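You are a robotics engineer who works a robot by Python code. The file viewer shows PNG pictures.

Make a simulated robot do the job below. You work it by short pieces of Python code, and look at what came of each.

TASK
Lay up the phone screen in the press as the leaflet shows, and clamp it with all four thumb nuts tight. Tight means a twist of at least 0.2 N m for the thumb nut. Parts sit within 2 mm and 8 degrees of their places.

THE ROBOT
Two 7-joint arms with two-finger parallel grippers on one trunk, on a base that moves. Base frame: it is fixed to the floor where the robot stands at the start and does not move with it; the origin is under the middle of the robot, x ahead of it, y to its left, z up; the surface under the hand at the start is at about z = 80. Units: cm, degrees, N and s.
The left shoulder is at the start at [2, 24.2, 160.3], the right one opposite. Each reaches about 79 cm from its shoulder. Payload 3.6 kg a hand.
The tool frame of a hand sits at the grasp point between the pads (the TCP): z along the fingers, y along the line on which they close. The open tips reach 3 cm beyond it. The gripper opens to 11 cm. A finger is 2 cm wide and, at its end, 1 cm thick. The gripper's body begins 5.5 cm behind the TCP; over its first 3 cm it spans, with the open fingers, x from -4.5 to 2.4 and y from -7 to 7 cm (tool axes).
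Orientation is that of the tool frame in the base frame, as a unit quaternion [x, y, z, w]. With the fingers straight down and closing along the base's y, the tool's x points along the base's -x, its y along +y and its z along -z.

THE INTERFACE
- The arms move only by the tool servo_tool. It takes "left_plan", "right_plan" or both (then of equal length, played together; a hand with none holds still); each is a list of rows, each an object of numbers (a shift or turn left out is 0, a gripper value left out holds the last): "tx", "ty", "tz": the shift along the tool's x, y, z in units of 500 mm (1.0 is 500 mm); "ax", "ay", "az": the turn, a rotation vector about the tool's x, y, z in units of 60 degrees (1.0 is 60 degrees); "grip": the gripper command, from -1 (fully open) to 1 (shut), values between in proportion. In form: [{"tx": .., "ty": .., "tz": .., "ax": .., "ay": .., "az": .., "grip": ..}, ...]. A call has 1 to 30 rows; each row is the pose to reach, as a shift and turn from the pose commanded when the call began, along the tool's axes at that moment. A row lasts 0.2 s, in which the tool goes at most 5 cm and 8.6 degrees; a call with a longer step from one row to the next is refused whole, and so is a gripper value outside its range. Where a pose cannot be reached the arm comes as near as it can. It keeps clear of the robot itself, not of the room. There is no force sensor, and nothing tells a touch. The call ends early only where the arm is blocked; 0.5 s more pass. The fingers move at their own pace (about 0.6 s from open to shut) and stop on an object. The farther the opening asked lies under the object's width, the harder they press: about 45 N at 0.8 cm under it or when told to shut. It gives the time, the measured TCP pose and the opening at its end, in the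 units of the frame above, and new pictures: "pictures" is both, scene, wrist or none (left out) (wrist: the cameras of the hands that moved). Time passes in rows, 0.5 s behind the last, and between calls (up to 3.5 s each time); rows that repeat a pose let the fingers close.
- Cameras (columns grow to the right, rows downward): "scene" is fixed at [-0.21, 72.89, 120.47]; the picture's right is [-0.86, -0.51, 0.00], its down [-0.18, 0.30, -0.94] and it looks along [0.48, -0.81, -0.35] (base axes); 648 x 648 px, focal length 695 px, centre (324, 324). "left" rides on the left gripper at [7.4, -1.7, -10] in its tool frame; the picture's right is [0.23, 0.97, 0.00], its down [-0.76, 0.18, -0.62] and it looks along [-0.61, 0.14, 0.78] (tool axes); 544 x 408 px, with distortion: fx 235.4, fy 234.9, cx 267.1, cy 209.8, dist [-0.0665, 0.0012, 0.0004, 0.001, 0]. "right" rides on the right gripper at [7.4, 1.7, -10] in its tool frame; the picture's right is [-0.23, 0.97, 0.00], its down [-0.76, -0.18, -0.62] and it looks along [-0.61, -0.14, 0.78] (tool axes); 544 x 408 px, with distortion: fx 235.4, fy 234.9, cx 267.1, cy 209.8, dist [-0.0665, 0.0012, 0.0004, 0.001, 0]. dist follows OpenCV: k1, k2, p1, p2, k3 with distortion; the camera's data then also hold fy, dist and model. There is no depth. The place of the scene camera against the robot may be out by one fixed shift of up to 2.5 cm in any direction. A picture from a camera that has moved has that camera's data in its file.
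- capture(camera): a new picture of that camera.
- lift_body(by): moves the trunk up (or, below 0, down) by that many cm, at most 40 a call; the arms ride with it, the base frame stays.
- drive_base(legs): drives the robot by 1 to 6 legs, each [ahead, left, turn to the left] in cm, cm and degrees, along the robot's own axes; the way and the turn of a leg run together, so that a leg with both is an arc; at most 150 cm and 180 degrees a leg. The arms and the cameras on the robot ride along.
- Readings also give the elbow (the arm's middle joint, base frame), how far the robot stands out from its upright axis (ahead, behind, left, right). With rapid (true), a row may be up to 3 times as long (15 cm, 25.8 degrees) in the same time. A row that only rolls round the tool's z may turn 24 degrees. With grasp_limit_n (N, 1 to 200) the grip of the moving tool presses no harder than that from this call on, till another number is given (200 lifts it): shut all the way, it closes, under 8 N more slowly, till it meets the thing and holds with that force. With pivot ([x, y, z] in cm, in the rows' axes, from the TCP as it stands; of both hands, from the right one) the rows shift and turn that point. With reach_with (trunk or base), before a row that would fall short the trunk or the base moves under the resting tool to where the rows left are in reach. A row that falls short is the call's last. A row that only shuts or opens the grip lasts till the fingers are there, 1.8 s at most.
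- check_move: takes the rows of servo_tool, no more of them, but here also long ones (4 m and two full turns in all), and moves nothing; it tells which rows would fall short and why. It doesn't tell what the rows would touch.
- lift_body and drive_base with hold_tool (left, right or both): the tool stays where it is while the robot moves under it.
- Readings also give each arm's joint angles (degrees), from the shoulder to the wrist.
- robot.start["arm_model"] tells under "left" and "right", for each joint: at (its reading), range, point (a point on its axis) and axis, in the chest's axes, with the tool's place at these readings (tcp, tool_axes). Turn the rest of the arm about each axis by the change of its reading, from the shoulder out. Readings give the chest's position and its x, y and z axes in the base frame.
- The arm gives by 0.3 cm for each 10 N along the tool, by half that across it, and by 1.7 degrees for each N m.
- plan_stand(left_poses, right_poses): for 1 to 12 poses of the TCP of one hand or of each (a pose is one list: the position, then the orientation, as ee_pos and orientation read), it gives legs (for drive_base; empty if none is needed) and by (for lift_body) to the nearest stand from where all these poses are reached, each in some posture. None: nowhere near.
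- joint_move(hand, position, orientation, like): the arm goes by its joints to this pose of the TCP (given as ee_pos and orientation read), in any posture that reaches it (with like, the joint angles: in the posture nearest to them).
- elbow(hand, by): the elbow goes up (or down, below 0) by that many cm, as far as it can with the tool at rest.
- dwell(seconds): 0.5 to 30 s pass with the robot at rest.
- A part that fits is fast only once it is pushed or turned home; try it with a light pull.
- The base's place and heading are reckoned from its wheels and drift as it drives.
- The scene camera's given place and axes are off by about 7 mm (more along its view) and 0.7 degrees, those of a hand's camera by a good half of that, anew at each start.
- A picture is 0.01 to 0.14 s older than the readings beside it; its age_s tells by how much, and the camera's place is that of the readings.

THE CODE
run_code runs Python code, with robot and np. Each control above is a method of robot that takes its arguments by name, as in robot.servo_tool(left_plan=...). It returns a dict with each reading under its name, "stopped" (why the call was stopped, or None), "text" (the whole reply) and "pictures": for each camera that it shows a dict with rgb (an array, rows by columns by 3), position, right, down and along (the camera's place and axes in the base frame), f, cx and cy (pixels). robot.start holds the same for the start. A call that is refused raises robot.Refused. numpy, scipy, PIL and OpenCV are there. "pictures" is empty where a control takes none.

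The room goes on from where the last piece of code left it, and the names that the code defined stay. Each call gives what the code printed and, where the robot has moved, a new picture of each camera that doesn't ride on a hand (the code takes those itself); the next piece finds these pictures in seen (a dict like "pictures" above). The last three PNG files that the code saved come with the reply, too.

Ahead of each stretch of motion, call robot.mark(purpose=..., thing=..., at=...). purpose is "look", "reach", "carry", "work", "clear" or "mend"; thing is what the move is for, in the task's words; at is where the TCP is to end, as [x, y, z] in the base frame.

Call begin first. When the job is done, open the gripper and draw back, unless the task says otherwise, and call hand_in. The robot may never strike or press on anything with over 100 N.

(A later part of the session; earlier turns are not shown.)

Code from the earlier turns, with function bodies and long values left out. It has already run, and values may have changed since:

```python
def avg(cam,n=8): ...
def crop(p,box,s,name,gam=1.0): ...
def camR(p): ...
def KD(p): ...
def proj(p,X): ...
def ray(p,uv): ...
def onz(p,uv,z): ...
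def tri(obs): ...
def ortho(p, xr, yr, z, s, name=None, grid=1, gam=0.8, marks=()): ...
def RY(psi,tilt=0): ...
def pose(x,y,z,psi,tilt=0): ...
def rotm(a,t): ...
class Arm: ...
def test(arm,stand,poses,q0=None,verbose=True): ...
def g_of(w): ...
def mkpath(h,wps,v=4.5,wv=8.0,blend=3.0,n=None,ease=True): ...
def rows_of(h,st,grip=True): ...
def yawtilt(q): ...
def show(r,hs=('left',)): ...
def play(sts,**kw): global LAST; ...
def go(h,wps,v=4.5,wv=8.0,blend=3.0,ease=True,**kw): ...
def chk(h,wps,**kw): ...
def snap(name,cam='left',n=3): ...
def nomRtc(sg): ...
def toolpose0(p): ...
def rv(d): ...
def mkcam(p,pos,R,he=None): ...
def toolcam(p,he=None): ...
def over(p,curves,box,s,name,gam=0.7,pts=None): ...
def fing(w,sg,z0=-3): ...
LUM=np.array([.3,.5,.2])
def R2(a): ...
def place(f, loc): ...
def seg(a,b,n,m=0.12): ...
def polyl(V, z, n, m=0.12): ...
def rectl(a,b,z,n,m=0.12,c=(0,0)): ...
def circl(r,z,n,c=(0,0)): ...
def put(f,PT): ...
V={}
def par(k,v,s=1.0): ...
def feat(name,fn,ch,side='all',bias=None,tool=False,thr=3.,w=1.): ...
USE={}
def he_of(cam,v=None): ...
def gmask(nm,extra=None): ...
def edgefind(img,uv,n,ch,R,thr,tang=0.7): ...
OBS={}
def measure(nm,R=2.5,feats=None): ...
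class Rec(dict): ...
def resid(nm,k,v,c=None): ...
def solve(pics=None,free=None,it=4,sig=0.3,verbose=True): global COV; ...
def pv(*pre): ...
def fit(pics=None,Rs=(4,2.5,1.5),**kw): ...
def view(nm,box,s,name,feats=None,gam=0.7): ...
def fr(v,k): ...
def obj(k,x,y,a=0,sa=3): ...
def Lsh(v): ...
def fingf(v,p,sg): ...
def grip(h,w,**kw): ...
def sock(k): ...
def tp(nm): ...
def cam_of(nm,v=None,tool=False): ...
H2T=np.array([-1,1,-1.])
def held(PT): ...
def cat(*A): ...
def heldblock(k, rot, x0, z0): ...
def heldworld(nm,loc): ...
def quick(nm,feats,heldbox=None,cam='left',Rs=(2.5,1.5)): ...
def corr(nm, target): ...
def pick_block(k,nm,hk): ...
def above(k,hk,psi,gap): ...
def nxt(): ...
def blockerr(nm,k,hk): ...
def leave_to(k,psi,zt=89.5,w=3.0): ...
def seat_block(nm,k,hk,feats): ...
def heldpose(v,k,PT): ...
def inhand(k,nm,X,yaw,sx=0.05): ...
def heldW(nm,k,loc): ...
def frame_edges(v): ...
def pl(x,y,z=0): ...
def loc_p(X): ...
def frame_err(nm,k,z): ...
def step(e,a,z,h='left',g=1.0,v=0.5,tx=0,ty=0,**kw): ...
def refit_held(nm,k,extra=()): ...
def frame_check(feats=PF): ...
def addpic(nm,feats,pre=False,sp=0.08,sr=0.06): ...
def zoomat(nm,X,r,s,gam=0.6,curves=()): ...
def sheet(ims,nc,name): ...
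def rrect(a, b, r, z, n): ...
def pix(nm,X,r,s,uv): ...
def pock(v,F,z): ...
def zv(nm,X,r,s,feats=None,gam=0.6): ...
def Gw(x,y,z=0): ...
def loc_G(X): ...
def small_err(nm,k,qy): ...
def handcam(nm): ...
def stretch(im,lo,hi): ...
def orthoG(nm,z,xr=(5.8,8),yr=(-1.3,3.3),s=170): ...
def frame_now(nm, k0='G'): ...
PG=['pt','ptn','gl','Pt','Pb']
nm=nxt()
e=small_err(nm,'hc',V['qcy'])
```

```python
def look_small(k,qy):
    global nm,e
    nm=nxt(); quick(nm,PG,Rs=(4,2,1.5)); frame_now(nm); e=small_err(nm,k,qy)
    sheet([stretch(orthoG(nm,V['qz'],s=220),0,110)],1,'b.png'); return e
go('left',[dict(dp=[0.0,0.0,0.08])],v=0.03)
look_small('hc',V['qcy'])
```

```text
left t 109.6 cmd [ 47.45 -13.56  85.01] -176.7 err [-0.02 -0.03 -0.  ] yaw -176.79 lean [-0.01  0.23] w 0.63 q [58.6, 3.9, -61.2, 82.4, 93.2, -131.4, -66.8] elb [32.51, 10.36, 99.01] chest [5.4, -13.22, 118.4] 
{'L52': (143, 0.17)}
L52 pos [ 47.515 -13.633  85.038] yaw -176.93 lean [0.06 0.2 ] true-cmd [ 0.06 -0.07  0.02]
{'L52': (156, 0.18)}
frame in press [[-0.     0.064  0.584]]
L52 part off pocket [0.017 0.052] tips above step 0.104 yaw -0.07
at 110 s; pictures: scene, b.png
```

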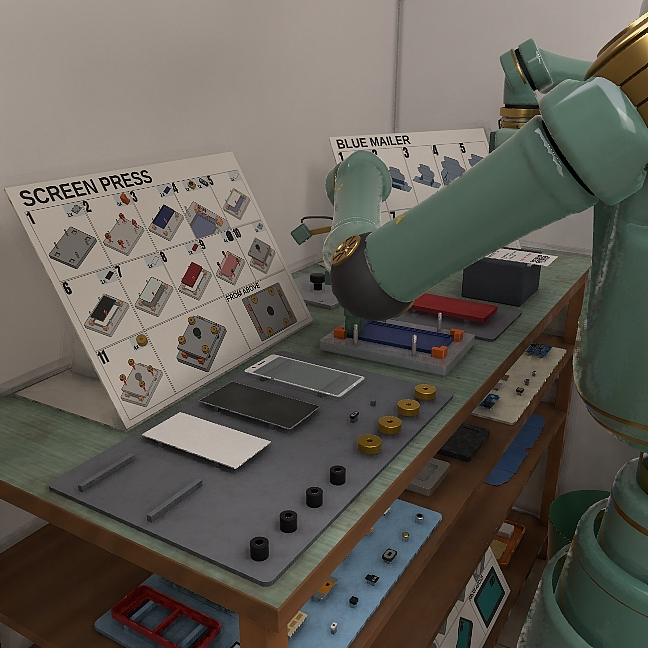

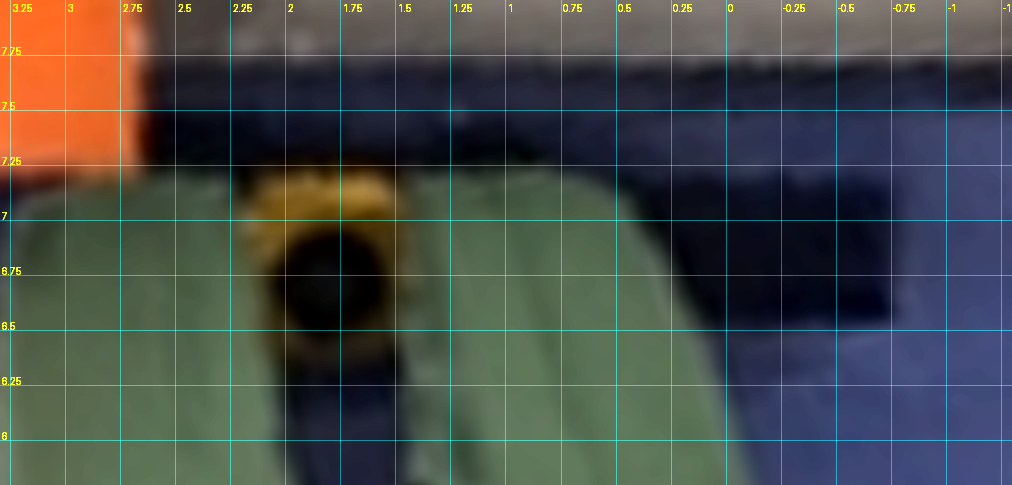

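```python
go('left',[dict(dp=[-0.02,-0.05,-0.12])],v=0.04)
look_small('hc',V['qcy'])
```

```text
left t 110.8 cmd [ 47.43 -13.61  84.89] -176.7 err [-0.01  0.02  0.12] yaw -177.02 lean [0.23 0.01] w 0.63 q [58.5, 4.0, -61.1, 82.6, 93.0, -131.2, -67.0] elb [32.25, 10.75, 99.06] chest [5.39, -13.23, 118.4] 
{'L53': (143, 0.15)}
L53 pos [ 47.503 -13.627  85.029] yaw -176.91 lean [ 0.18 -0.  ] true-cmd [ 0.07 -0.02  0.14]
{'L53': (156, 0.16)}
frame in press [[-0.006  0.05   0.584]]
L53 part off pocket [0.017 0.063] tips above step 0.095 yaw -0.05
at 111 s; pictures: scene, b.png
```

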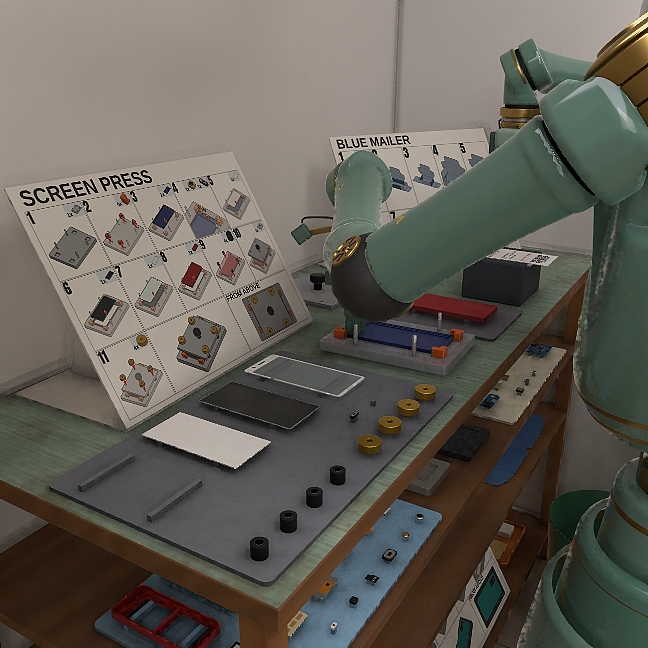

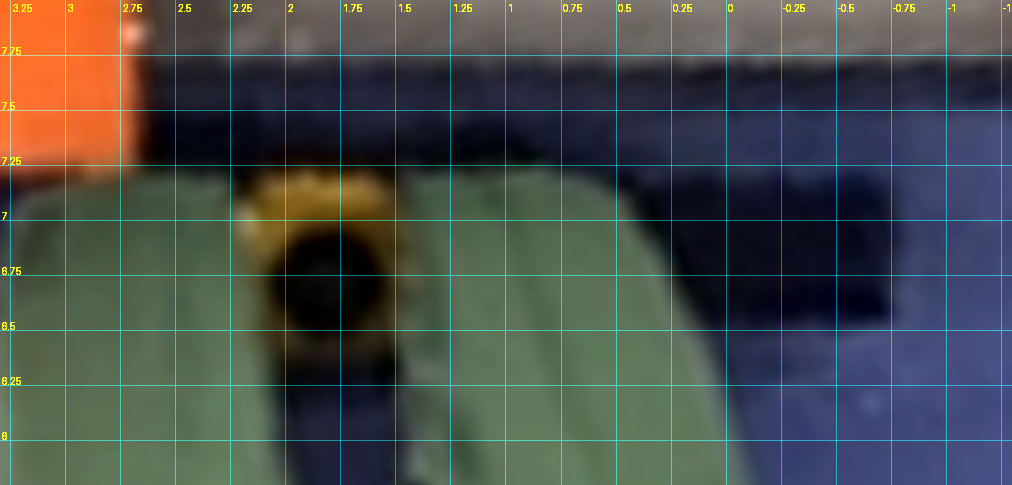

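```python
go('left',[dict(dp=[0,0,0.17],blend=0.01),dict(dp=[-0.02,-0.08,0.0])],v=0.06)
look_small('hc',V['qcy'])
```

```text
left t 112.1 cmd [ 47.41 -13.69  85.06] -176.7 err [ 0.01  0.07 -0.05] yaw -176.91 lean [0.23 0.12] w 0.63 q [58.6, 3.9, -61.2, 82.4, 93.2, -131.3, -66.8] elb [32.29, 10.39, 98.95] chest [5.4, -13.22, 118.39] 
{'L54': (143, 0.15)}
L54 pos [ 47.508 -13.664  85.036] yaw -176.92 lean [0.08 0.17] true-cmd [ 0.1   0.03 -0.03]
{'L54': (156, 0.16)}
frame in press [[-0.008  0.023  0.584]]
L54 part off pocket [0.017 0.062] tips above step 0.102 yaw -0.07
at 112 s; pictures: scene, b.png
```

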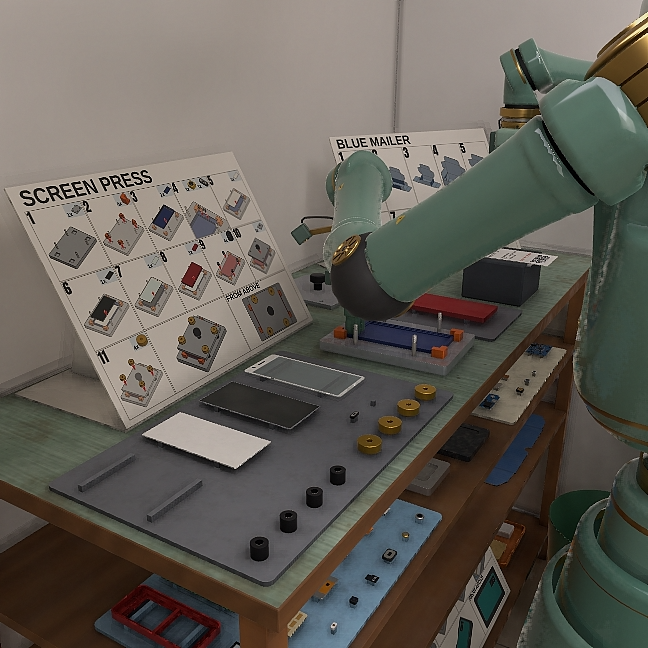

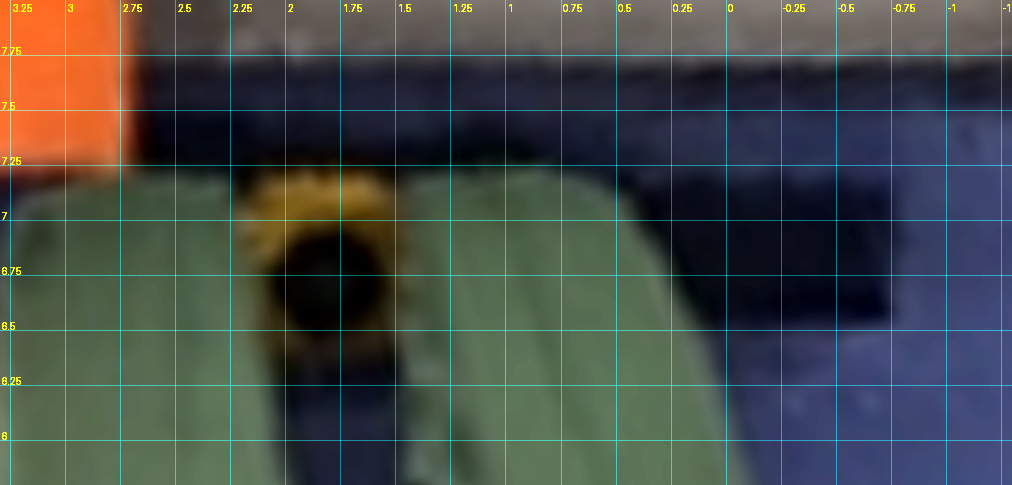

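```python
go('left',[dict(dp=[0,0,0.09],blend=0.01),dict(dp=[0.01,-0.03,0.0])],v=0.05)
look_small('hc',V['qcy'])
```

```text
left t 113.2 cmd [ 47.42 -13.72  85.15] -176.7 err [-0.05 -0.07 -0.17] yaw -176.91 lean [0.11 0.12] w 0.63 q [58.7, 3.7, -61.3, 82.3, 93.3, -131.4, -66.6] elb [32.03, 10.26, 99.01] chest [5.41, -13.23, 118.39] 
{'L55': (143, 0.15)}
L55 pos [ 47.469 -13.771  85.039] yaw -176.91 lean [-0.02  0.2 ] true-cmd [ 0.05 -0.05 -0.12]
{'L55': (154, 0.15)}
frame in press [[-0.012  0.003  0.584]]
L55 part off pocket [-0.028 -0.022] tips above step 0.105 yaw -0.05
at 113 s; pictures: scene, b.png
```

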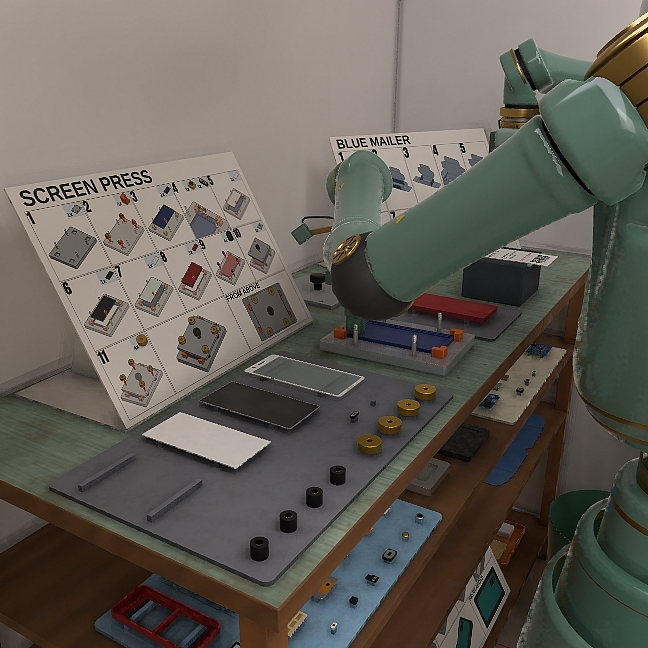

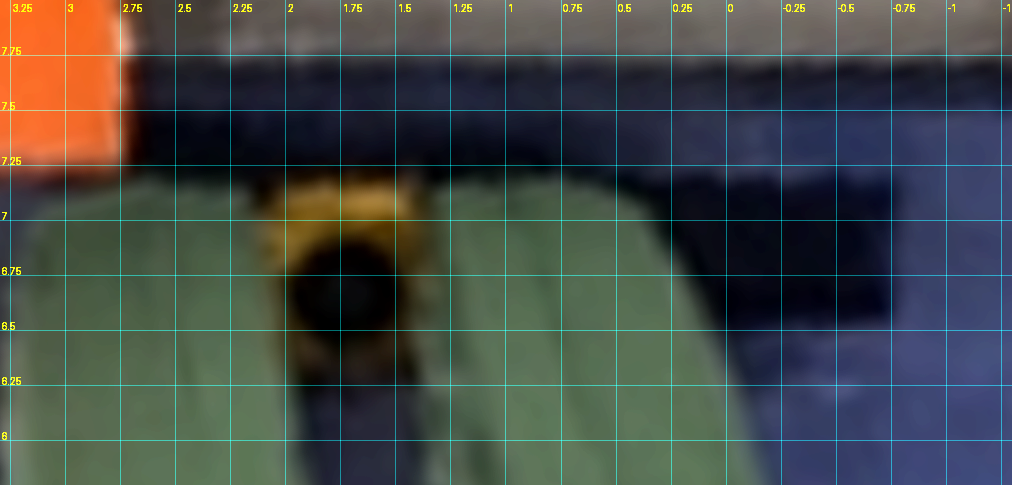

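```python
go('left',[dict(dp=[0.01,0.0,-0.3])],v=0.12)
look_small('hc',V['qcy'])
```

```text
left t 114.1 cmd [ 47.43 -13.72  84.85] -176.7 err [-0.03 -0.09  0.12] yaw -176.91 lean [0.23 0.01] w 0.63 q [58.6, 3.7, -61.2, 82.2, 93.1, -131.1, -67.0] elb [32.03, 10.26, 99.01] chest [5.38, -13.23, 118.4] 
{'L56': (144, 0.16)}
L56 pos [ 47.489 -13.807  85.032] yaw -176.98 lean [0.   0.04] true-cmd [ 0.06 -0.09  0.18]
{'L56': (155, 0.16)}
frame in press [[ 0.013 -0.026  0.584]]
L56 part off pocket [-0.034 -0.038] tips above step 0.098 yaw -0.12
at 114 s; pictures: scene, b.png
```

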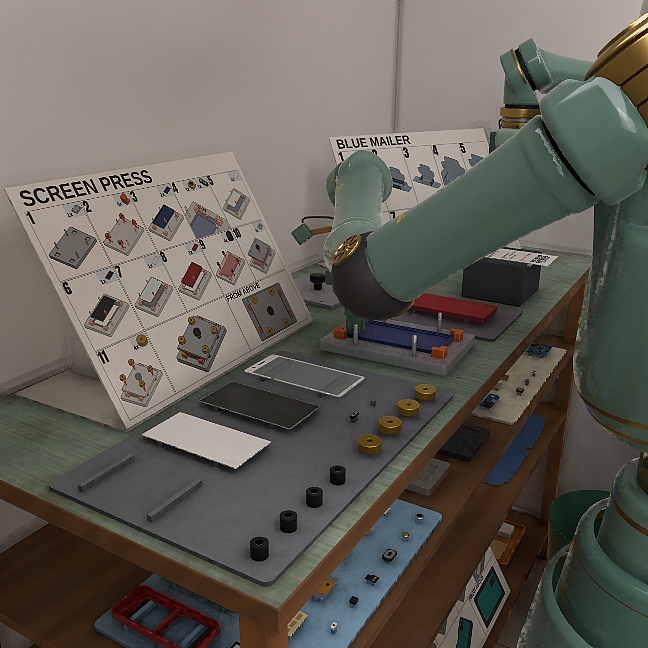

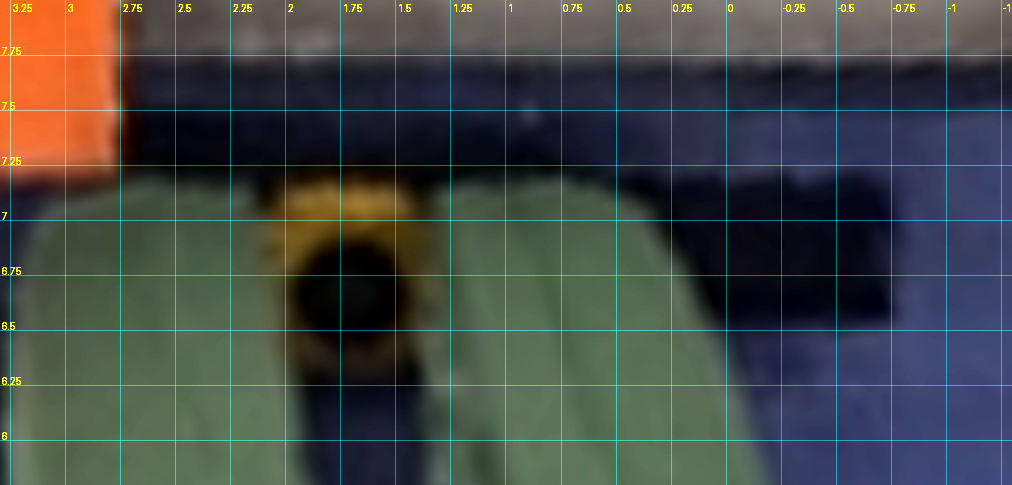

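```python
go('left',[dict(p=[47.45,-13.60,84.91],blend=0.01),dict(p=[47.45,-13.46,84.91])],v=0.03)
look_small('hc',V['qcy'])
```

```text
left t 116.5 cmd [ 47.45 -13.46  84.91] -176.7 err [-0.13 -0.29  0.14] yaw -176.91 lean [0.11 0.  ] w 0.63 q [58.5, 4.1, -61.2, 82.6, 93.2, -131.0, -67.1] elb [32.32, 10.69, 99.02] chest [5.39, -13.26, 118.4] 
{'L57': (144, 0.14)}
L57 pos [ 47.464 -13.655  85.03 ] yaw -176.96 lean [ 0.05 -0.09] true-cmd [ 0.01 -0.2   0.12]
{'L57': (156, 0.14)}
frame in press [[-0.006  0.106  0.584]]
L57 part off pocket [-0.03  -0.023] tips above step 0.096 yaw -0.1
at 117 s; pictures: scene, b.png
```

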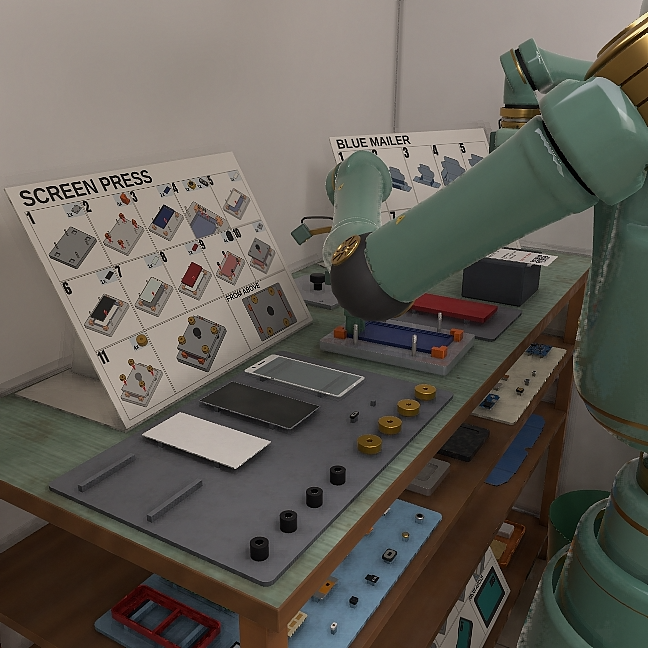

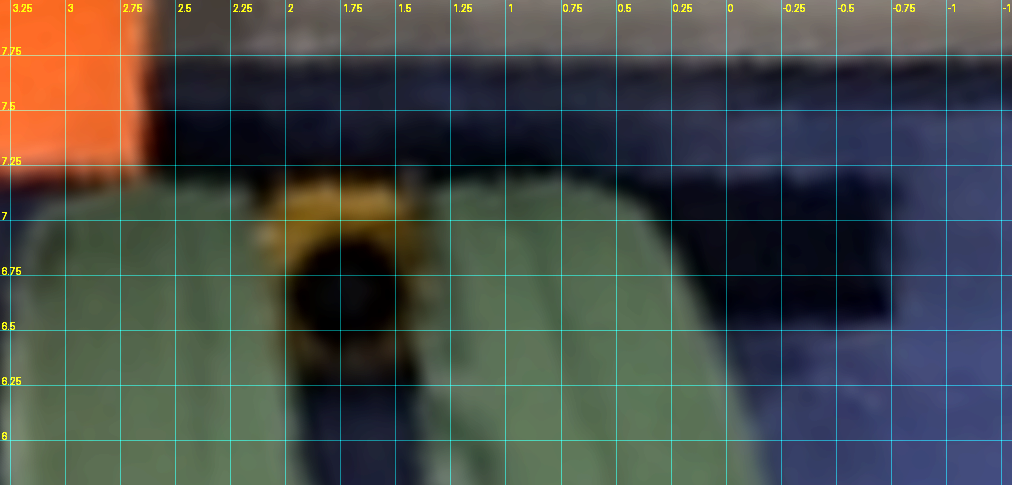

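```python
go('left',[dict(dp=[0.04,0.07,0.01])],v=0.025)
look_small('hc',V['qcy'])
```

```text
left t 117.6 cmd [ 47.49 -13.39  84.92] -176.7 err [-0.19 -0.31  0.13] yaw -176.91 lean [0.11 0.  ] w 0.63 q [58.5, 4.2, -61.2, 82.8, 93.2, -131.0, -67.0] elb [32.32, 10.69, 99.02] chest [5.38, -13.27, 118.39] 
{'L58': (145, 0.15)}
L58 pos [ 47.44  -13.608  85.031] yaw -176.97 lean [ 0.05 -0.09] true-cmd [-0.05 -0.22  0.11]
{'L58': (158, 0.15)}
frame in press [[-0.008  0.084  0.584]]
L58 part off pocket [-0.049  0.047] tips above step 0.097 yaw -0.11
at 118 s; pictures: scene, b.png
```

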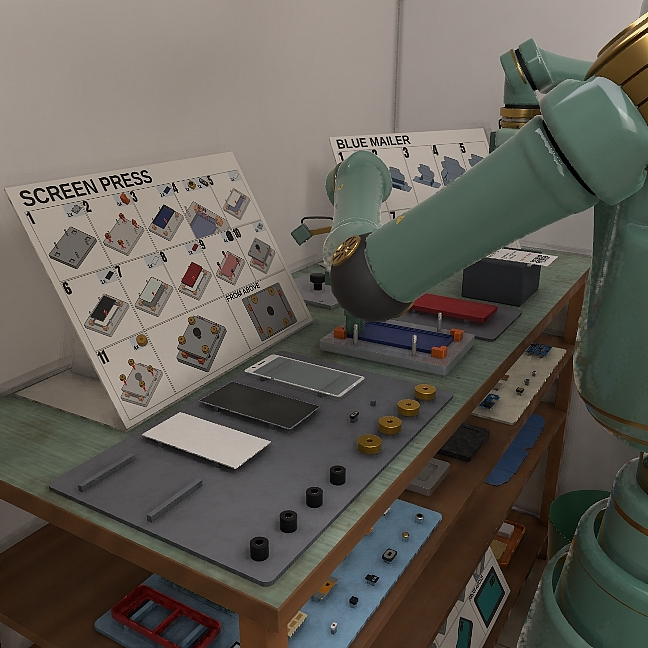

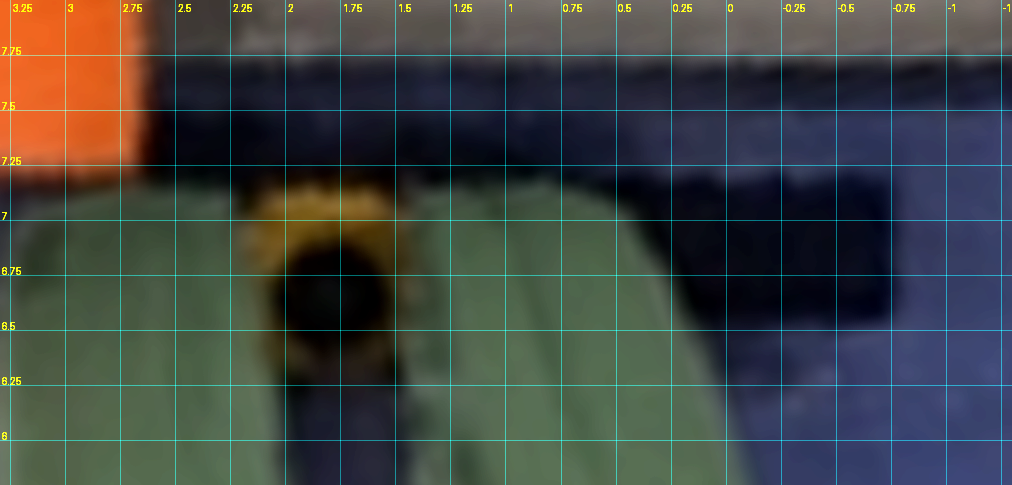

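```python
go('left',[dict(p=[47.58,-13.82,84.94])],v=0.06)
look_small('hc',V['qcy'])
```

```text
left t 119.6 cmd [ 47.58 -13.82  84.94] -176.7 err [-0.17  0.03  0.15] yaw -176.79 lean [-0.01  0.23] w 0.62 q [58.8, 3.7, -61.3, 81.9, 93.2, -131.0, -67.1] elb [32.35, 10.27, 98.93] chest [5.35, -13.21, 118.39] 
{'L59': (143, 0.13)}
L59 pos [ 47.54  -13.772  85.036] yaw -176.98 lean [-0.09  0.16] true-cmd [-0.04  0.05  0.1 ]
{'L59': (156, 0.14)}
frame in press [[ 0.074 -0.057  0.584]]
L59 part off pocket [-0.046  0.032] tips above step 0.102 yaw -0.12
at 120 s; pictures: scene, b.png
```

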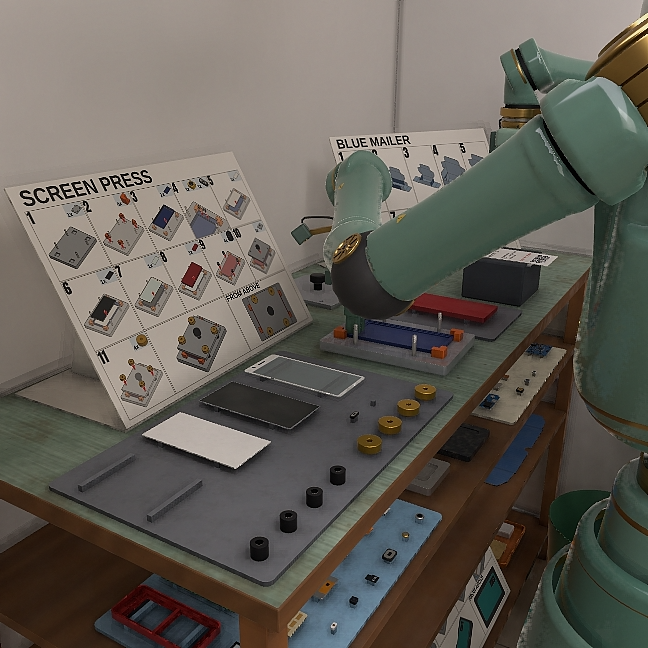

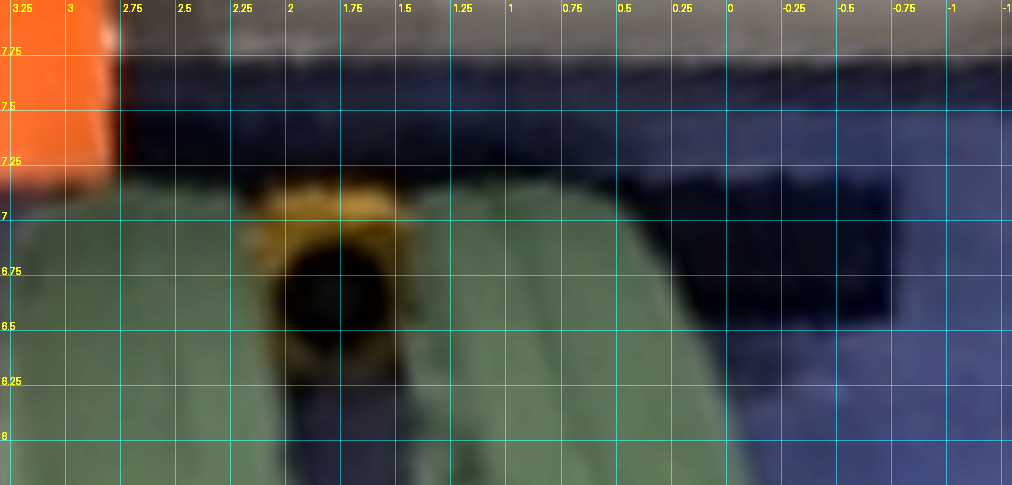

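```python
go('left',[dict(dp=[0.10,-0.025,0])],v=0.035)
look_small('hc',V['qcy'])
```

```text
left t 120.5 cmd [ 47.68 -13.84  84.94] -176.7 err [-0.26  0.04  0.15] yaw -176.79 lean [-0.12  0.34] w 0.62 q [58.9, 3.6, -61.3, 81.7, 93.2, -131.1, -67.2] elb [32.3, 10.24, 98.94] chest [5.3, -13.17, 118.26] 
{'L60': (142, 0.15)}
L60 pos [ 47.553 -13.783  85.036] yaw -177.01 lean [-0.13  0.22] true-cmd [-0.13  0.06  0.1 ]
{'L60': (155, 0.16)}
frame in press [[ 0.085 -0.064  0.584]]
L60 part off pocket [-0.048  0.03 ] tips above step 0.102 yaw -0.14
at 121 s; pictures: scene, b.png
```

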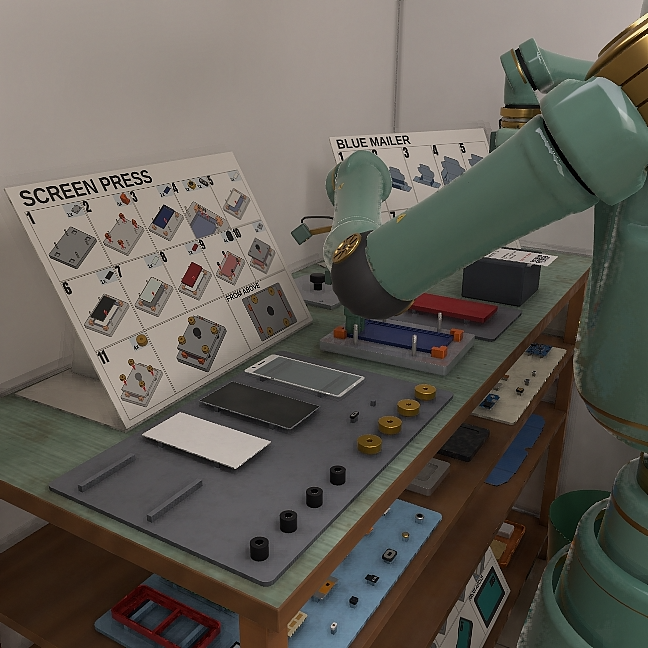

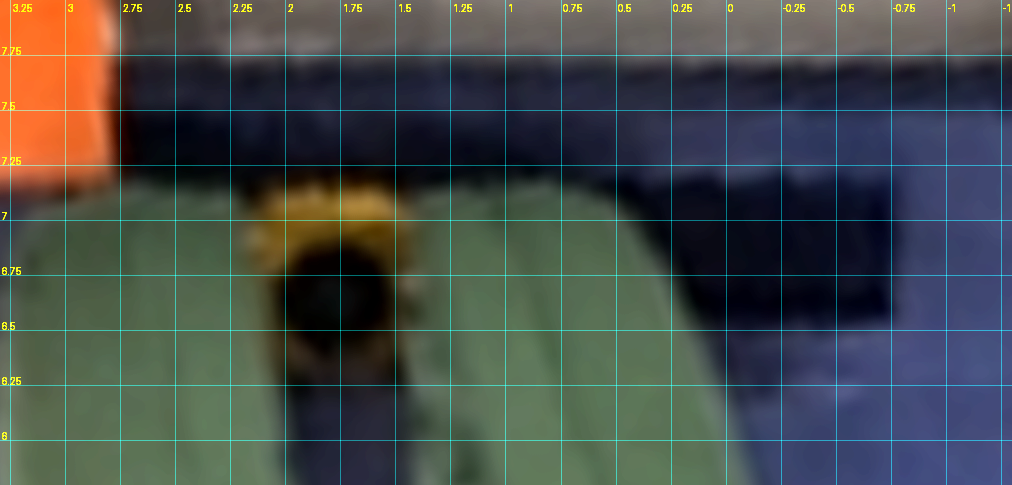

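```python
go('left',[dict(dp=[0.06,-0.01,0.02])],v=0.025)
look_small('hc',V['qcy'])
```

```text
left t 121.8 cmd [ 47.74 -13.86  84.96] -176.7 err [-0.09 -0.14 -0.02] yaw -176.79 lean [-0.12  0.34] w 0.63 q [59.0, 3.3, -61.4, 81.3, 93.1, -131.0, -67.2] elb [32.25, 10.09, 99.1] chest [5.37, -13.18, 118.32] 
{'L61': (142, 0.18)}
L61 pos [ 47.693 -13.956  85.044] yaw -176.94 lean [-0.14  0.24] true-cmd [-0.05 -0.1   0.08]
{'L61': (151, 0.16)}
frame in press [[ 0.115 -0.061  0.584]]
L61 part off pocket [ 0.053 -0.152] tips above step 0.11 yaw -0.07
at 122 s; pictures: scene, b.png
```

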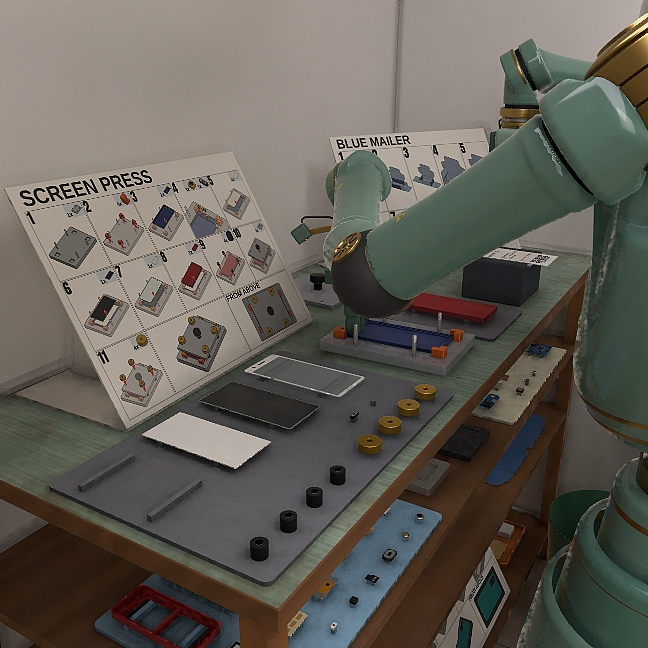

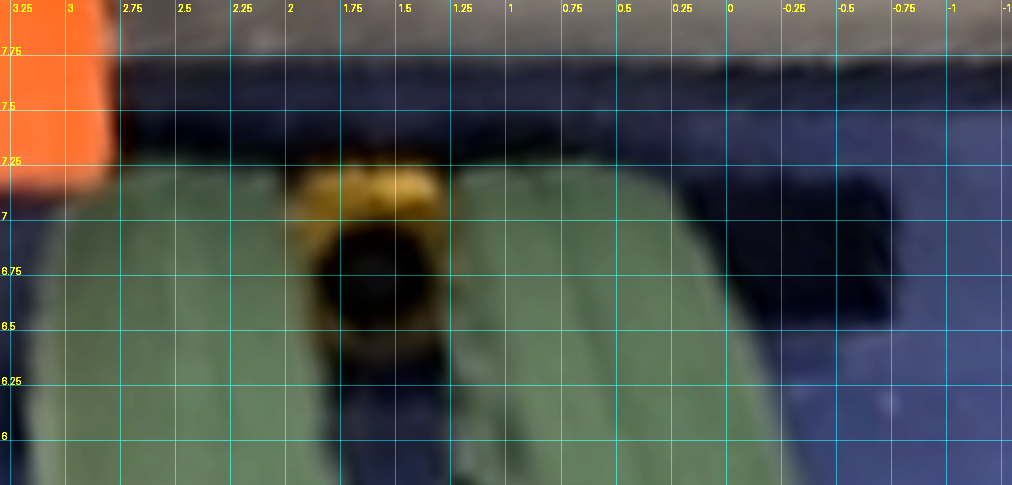

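```python
go('left',[dict(p=[47.70,-13.86,85.22],blend=0.02),dict(p=[47.59,-13.745,85.2])],v=0.07)
look_small('hc',V['qcy'])
```

```text
left t 123.4 cmd [ 47.59 -13.74  85.2 ] -176.7 err [-0.19 -0.1  -0.23] yaw -176.79 lean [-0.01  0.23] w 0.63 q [58.8, 3.7, -61.5, 82.1, 93.3, -131.1, -66.8] elb [32.07, 10.57, 98.87] chest [5.36, -13.18, 118.33] 
{'L62': (143, 0.2)}
L62 pos [ 47.508 -13.823  85.035] yaw -176.94 lean [-0.06  0.23] true-cmd [-0.08 -0.08 -0.17]
{'L62': (154, 0.19)}
frame in press [[ 0.042 -0.004  0.584]]
L62 part off pocket [-0.048 -0.067] tips above step 0.101 yaw -0.07
at 123 s; pictures: scene, b.png
```

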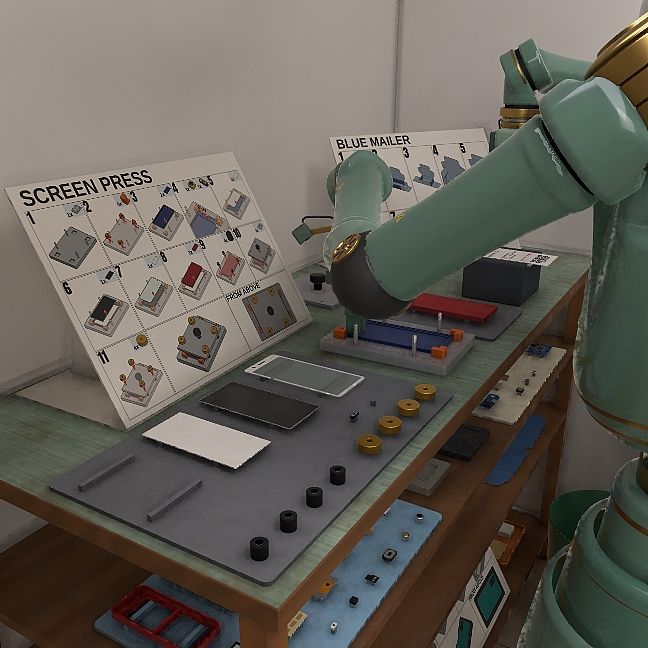

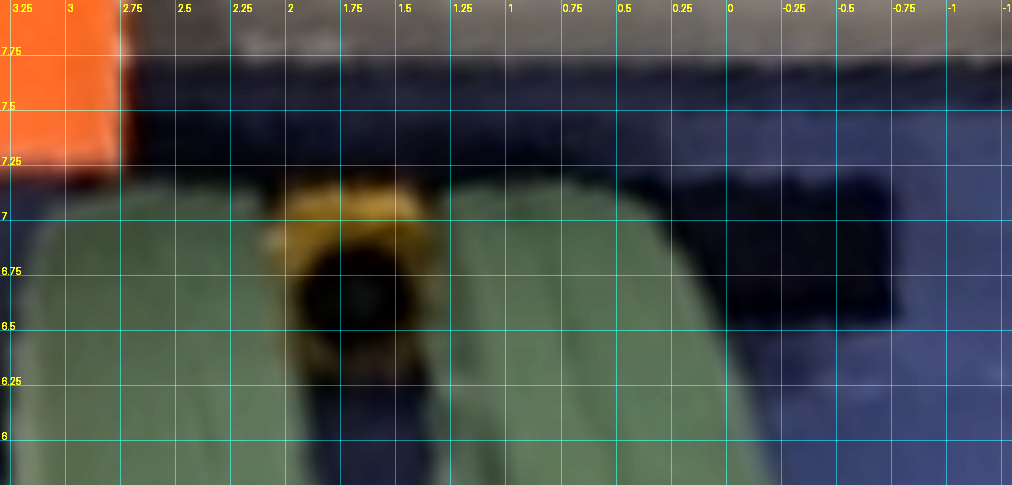

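```python
go('left',[dict(dp=[0,0,0.16],blend=0.02),dict(dp=[0.0,0.05,0.05])],v=0.1)
look_small('hc',V['qcy'])
```

```text
left t 124.2 cmd [ 47.59 -13.69  85.41] -176.7 err [-0.05 -0.25 -0.11] yaw -176.79 lean [-0.01  0.34] w 0.63 q [59.1, 3.7, -61.5, 82.1, 93.7, -131.4, -66.6] elb [32.38, 10.49, 99.64] chest [5.37, -13.17, 118.33] 
{'L63': (144, 0.17)}
L63 pos [ 47.613 -13.837  85.254] yaw -176.96 lean [-0.03  0.23] true-cmd [ 0.02 -0.14 -0.16]
{'L63': (154, 0.17)}
frame in press [[ 0.049 -0.001  0.584]]
L63 part off pocket [ 0.051 -0.09 ] tips above step 0.32 yaw -0.1
at 124 s; pictures: scene, b.png
```

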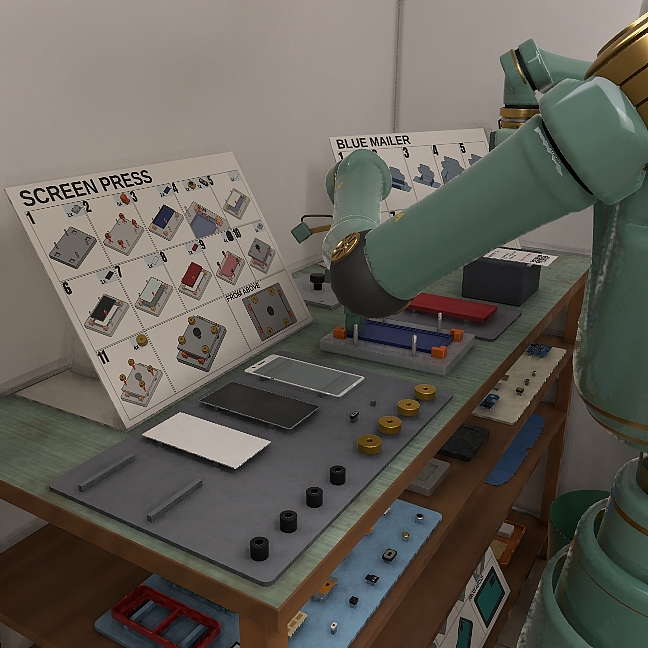

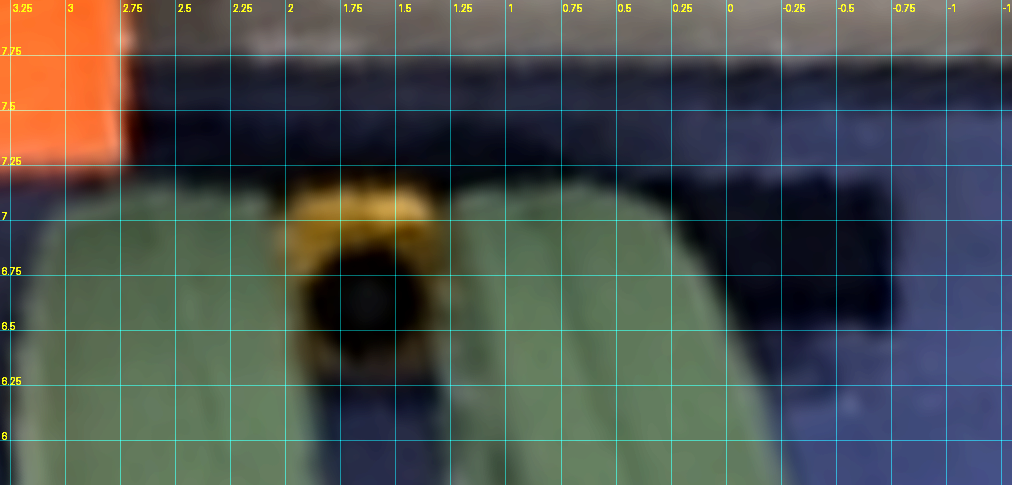

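```python
go('left',[dict(dp=[-0.05,0.08,-0.2])],v=0.07)
look_small('hc',V['qcy'])
```

```text
left t 125.3 cmd [ 47.54 -13.61  85.21] -176.7 err [-0.03 -0.1   0.07] yaw -176.79 lean [-0.01  0.23] w 0.63 q [59.1, 4.0, -61.5, 82.4, 93.9, -131.4, -66.5] elb [32.59, 10.37, 99.39] chest [5.37, -13.17, 118.33] 
{'L64': (144, 0.12)}
L64 pos [ 47.584 -13.677  85.253] yaw -176.93 lean [-0.02  0.19] true-cmd [ 0.04 -0.06  0.04]
{'L64': (157, 0.13)}
frame in press [[0.04  0.011 0.584]]
L64 part off pocket [0.04  0.059] tips above step 0.319 yaw -0.07
at 125 s; pictures: scene, b.png
```

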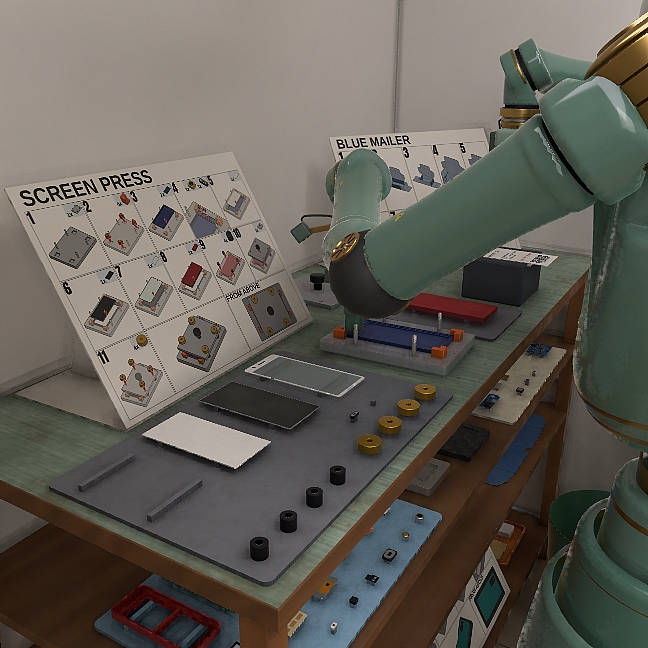

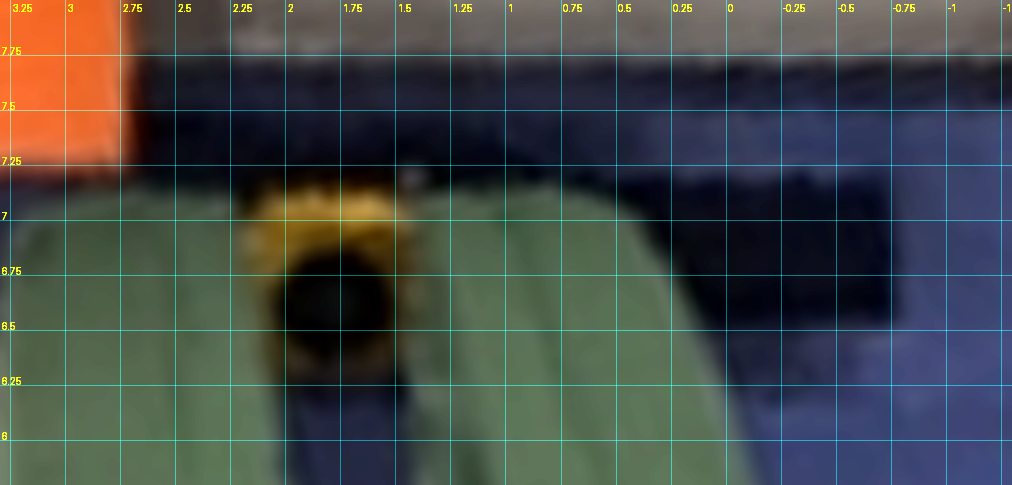

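```python
go('left',[dict(dp=[-0.05,-0.02,-0.2])],v=0.07)
look_small('hc',V['qcy'])
```

```text
left t 126.4 cmd [ 47.49 -13.63  85.01] -176.7 err [-0.08  0.06  0.02] yaw -176.79 lean [0.11 0.12] w 0.63 q [58.7, 4.2, -61.5, 82.8, 93.3, -131.0, -66.7] elb [32.53, 10.88, 99.34] chest [5.36, -13.18, 118.34] 
{'L65': (144, 0.14)}
L65 pos [ 47.437 -13.649  85.036] yaw -176.9 lean [0.06 0.1 ] true-cmd [-0.05 -0.01  0.03]
{'L65': (159, 0.15)}
frame in press [[0.02  0.006 0.584]]
L65 part off pocket [-0.082  0.094] tips above step 0.102 yaw -0.04
at 126 s; pictures: scene, b.png
```

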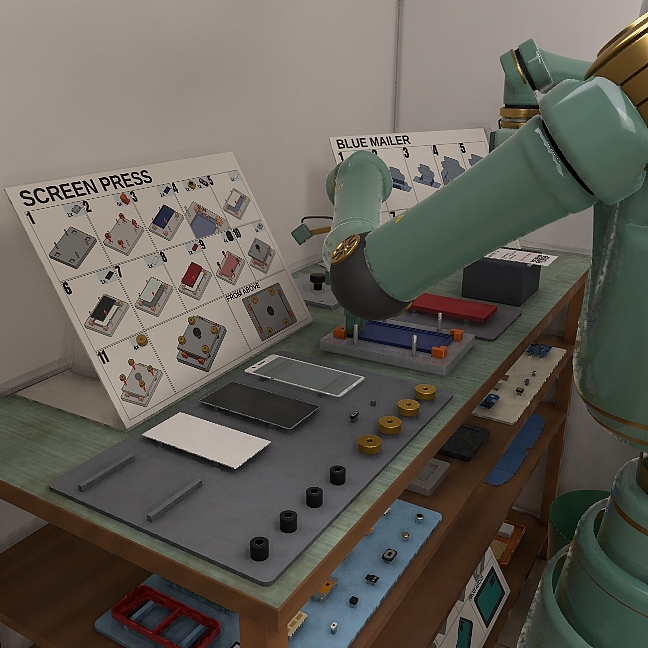

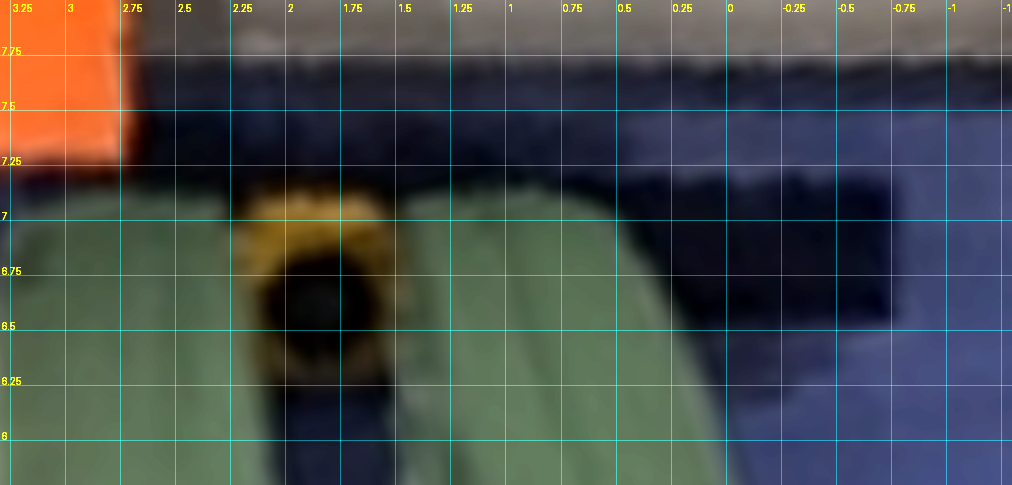

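```python
go('left',[dict(dp=[0.03,-0.03,-0.17],blend=0.02),dict(p=[47.75,-13.88,84.83])],v=0.06)
look_small('hc',V['qcy'])
```

```text
left t 128.6 cmd [ 47.75 -13.88  84.83] -176.7 err [-0.22  0.07  0.23] yaw -177.02 lean [-0.12  0.34] w 0.62 q [59.1, 3.5, -61.4, 81.2, 93.3, -130.8, -67.6] elb [32.44, 10.26, 99.1] chest [5.26, -13.12, 118.4] 
{'L66': (142, 0.17)}
L66 pos [ 47.598 -13.759  85.039] yaw -177.07 lean [-0.28  0.24] true-cmd [-0.15  0.12  0.21]
{'L66': (155, 0.17)}
frame in press [[ 0.121 -0.073  0.584]]
L66 part off pocket [-0.044  0.061] tips above step 0.105 yaw -0.2
at 129 s; pictures: scene, b.png
```

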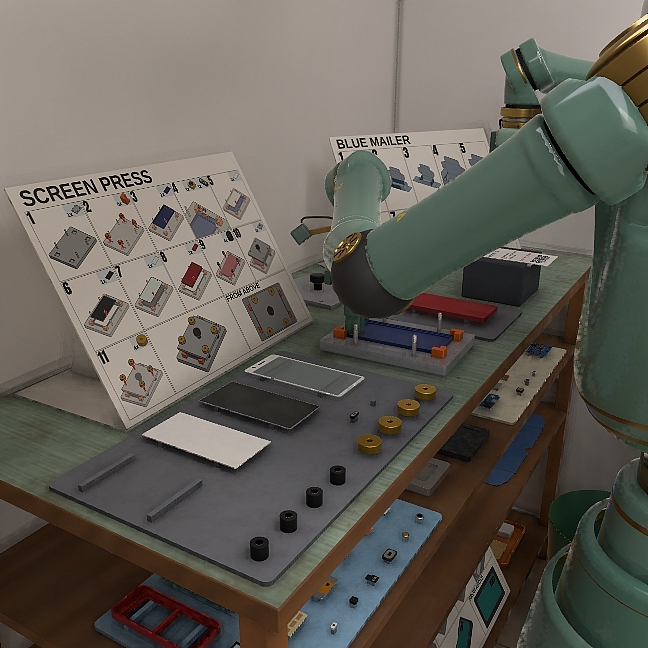

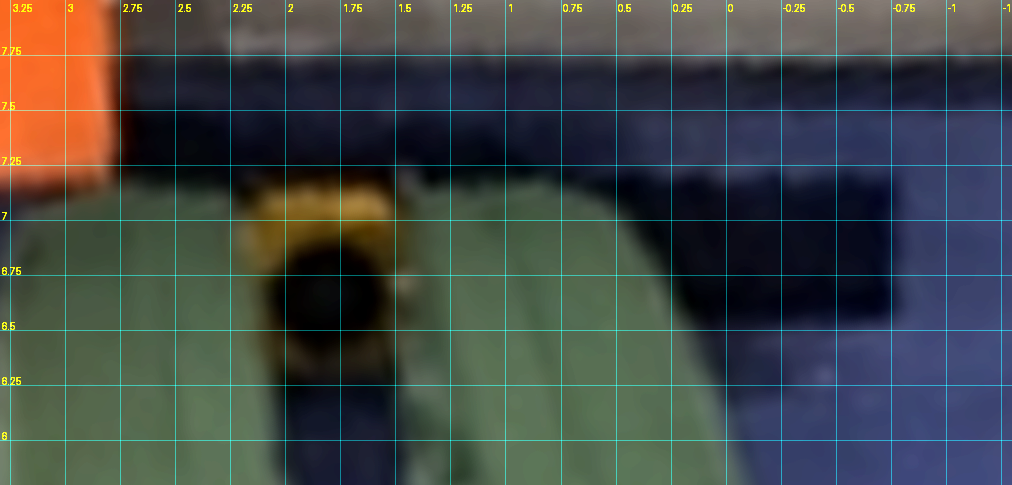

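```python
go('left',[dict(dp=[0.03,-0.045,-0.01])],v=0.025)
look_small('hc',V['qcy'])
```

```text
left t 129.5 cmd [ 47.78 -13.92  84.82] -176.7 err [-0.23  0.04  0.27] yaw -177.02 lean [-0.12  0.34] w 0.62 q [59.2, 3.3, -61.5, 81.0, 93.1, -130.8, -67.6] elb [32.09, 10.39, 99.21] chest [5.29, -13.09, 118.39] 
{'L67': (142, 0.14)}
L67 pos [ 47.694 -13.85   85.039] yaw -177.02 lean [-0.16  0.26] true-cmd [-0.09  0.08  0.22]
{'L67': (153, 0.15)}
frame in press [[ 0.126 -0.067  0.584]]
L67 part off pocket [ 0.048 -0.04 ] tips above step 0.105 yaw -0.15
at 130 s; pictures: scene, b.png
```

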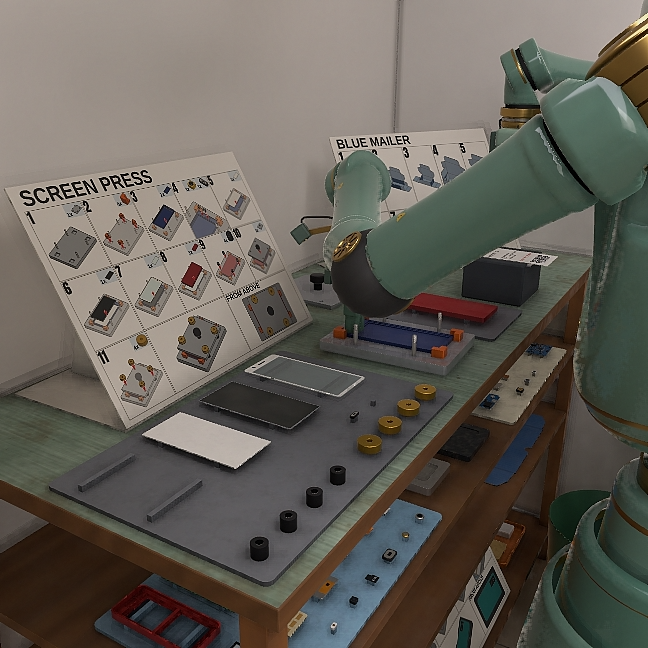

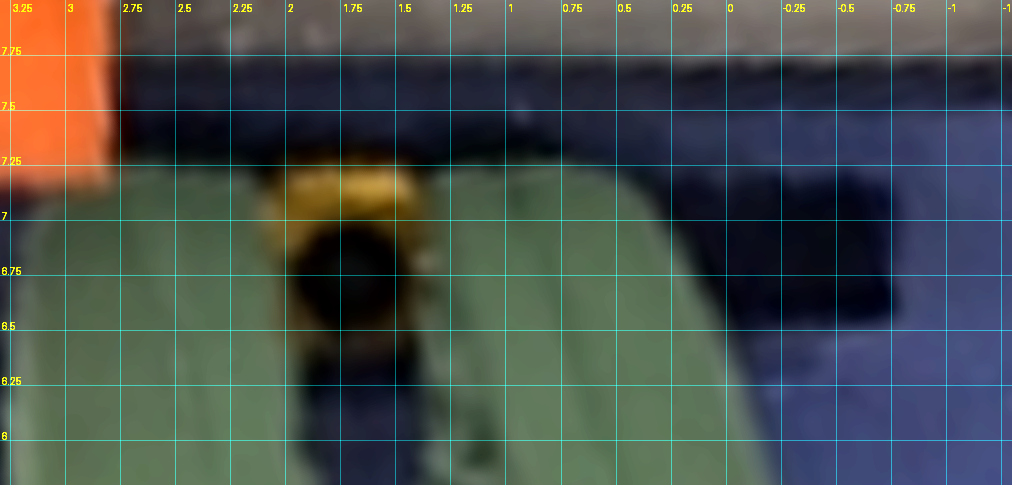

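```python
go('left',[dict(p=[47.37,-13.45,84.84])],v=0.07)
look_small('hc',V['qcy'])
```

```text
left t 131.9 cmd [ 47.37 -13.45  84.84] -176.7 err [-0.09 -0.3   0.05] yaw -176.91 lean [0.23 0.01] w 0.63 q [58.7, 4.4, -61.6, 83.0, 93.3, -130.7, -66.8] elb [32.56, 10.74, 99.16] chest [5.35, -13.32, 118.38] 
{'L68': (144, 0.17)}
L68 pos [ 47.407 -13.604  85.029] yaw -176.91 lean [ 0.15 -0.03] true-cmd [ 0.04 -0.15  0.19]
{'L68': (158, 0.17)}
frame in press [[-0.01   0.074  0.584]]
L68 part off pocket [-0.075  0.067] tips above step 0.095 yaw -0.05
at 132 s; pictures: scene, b.png
```

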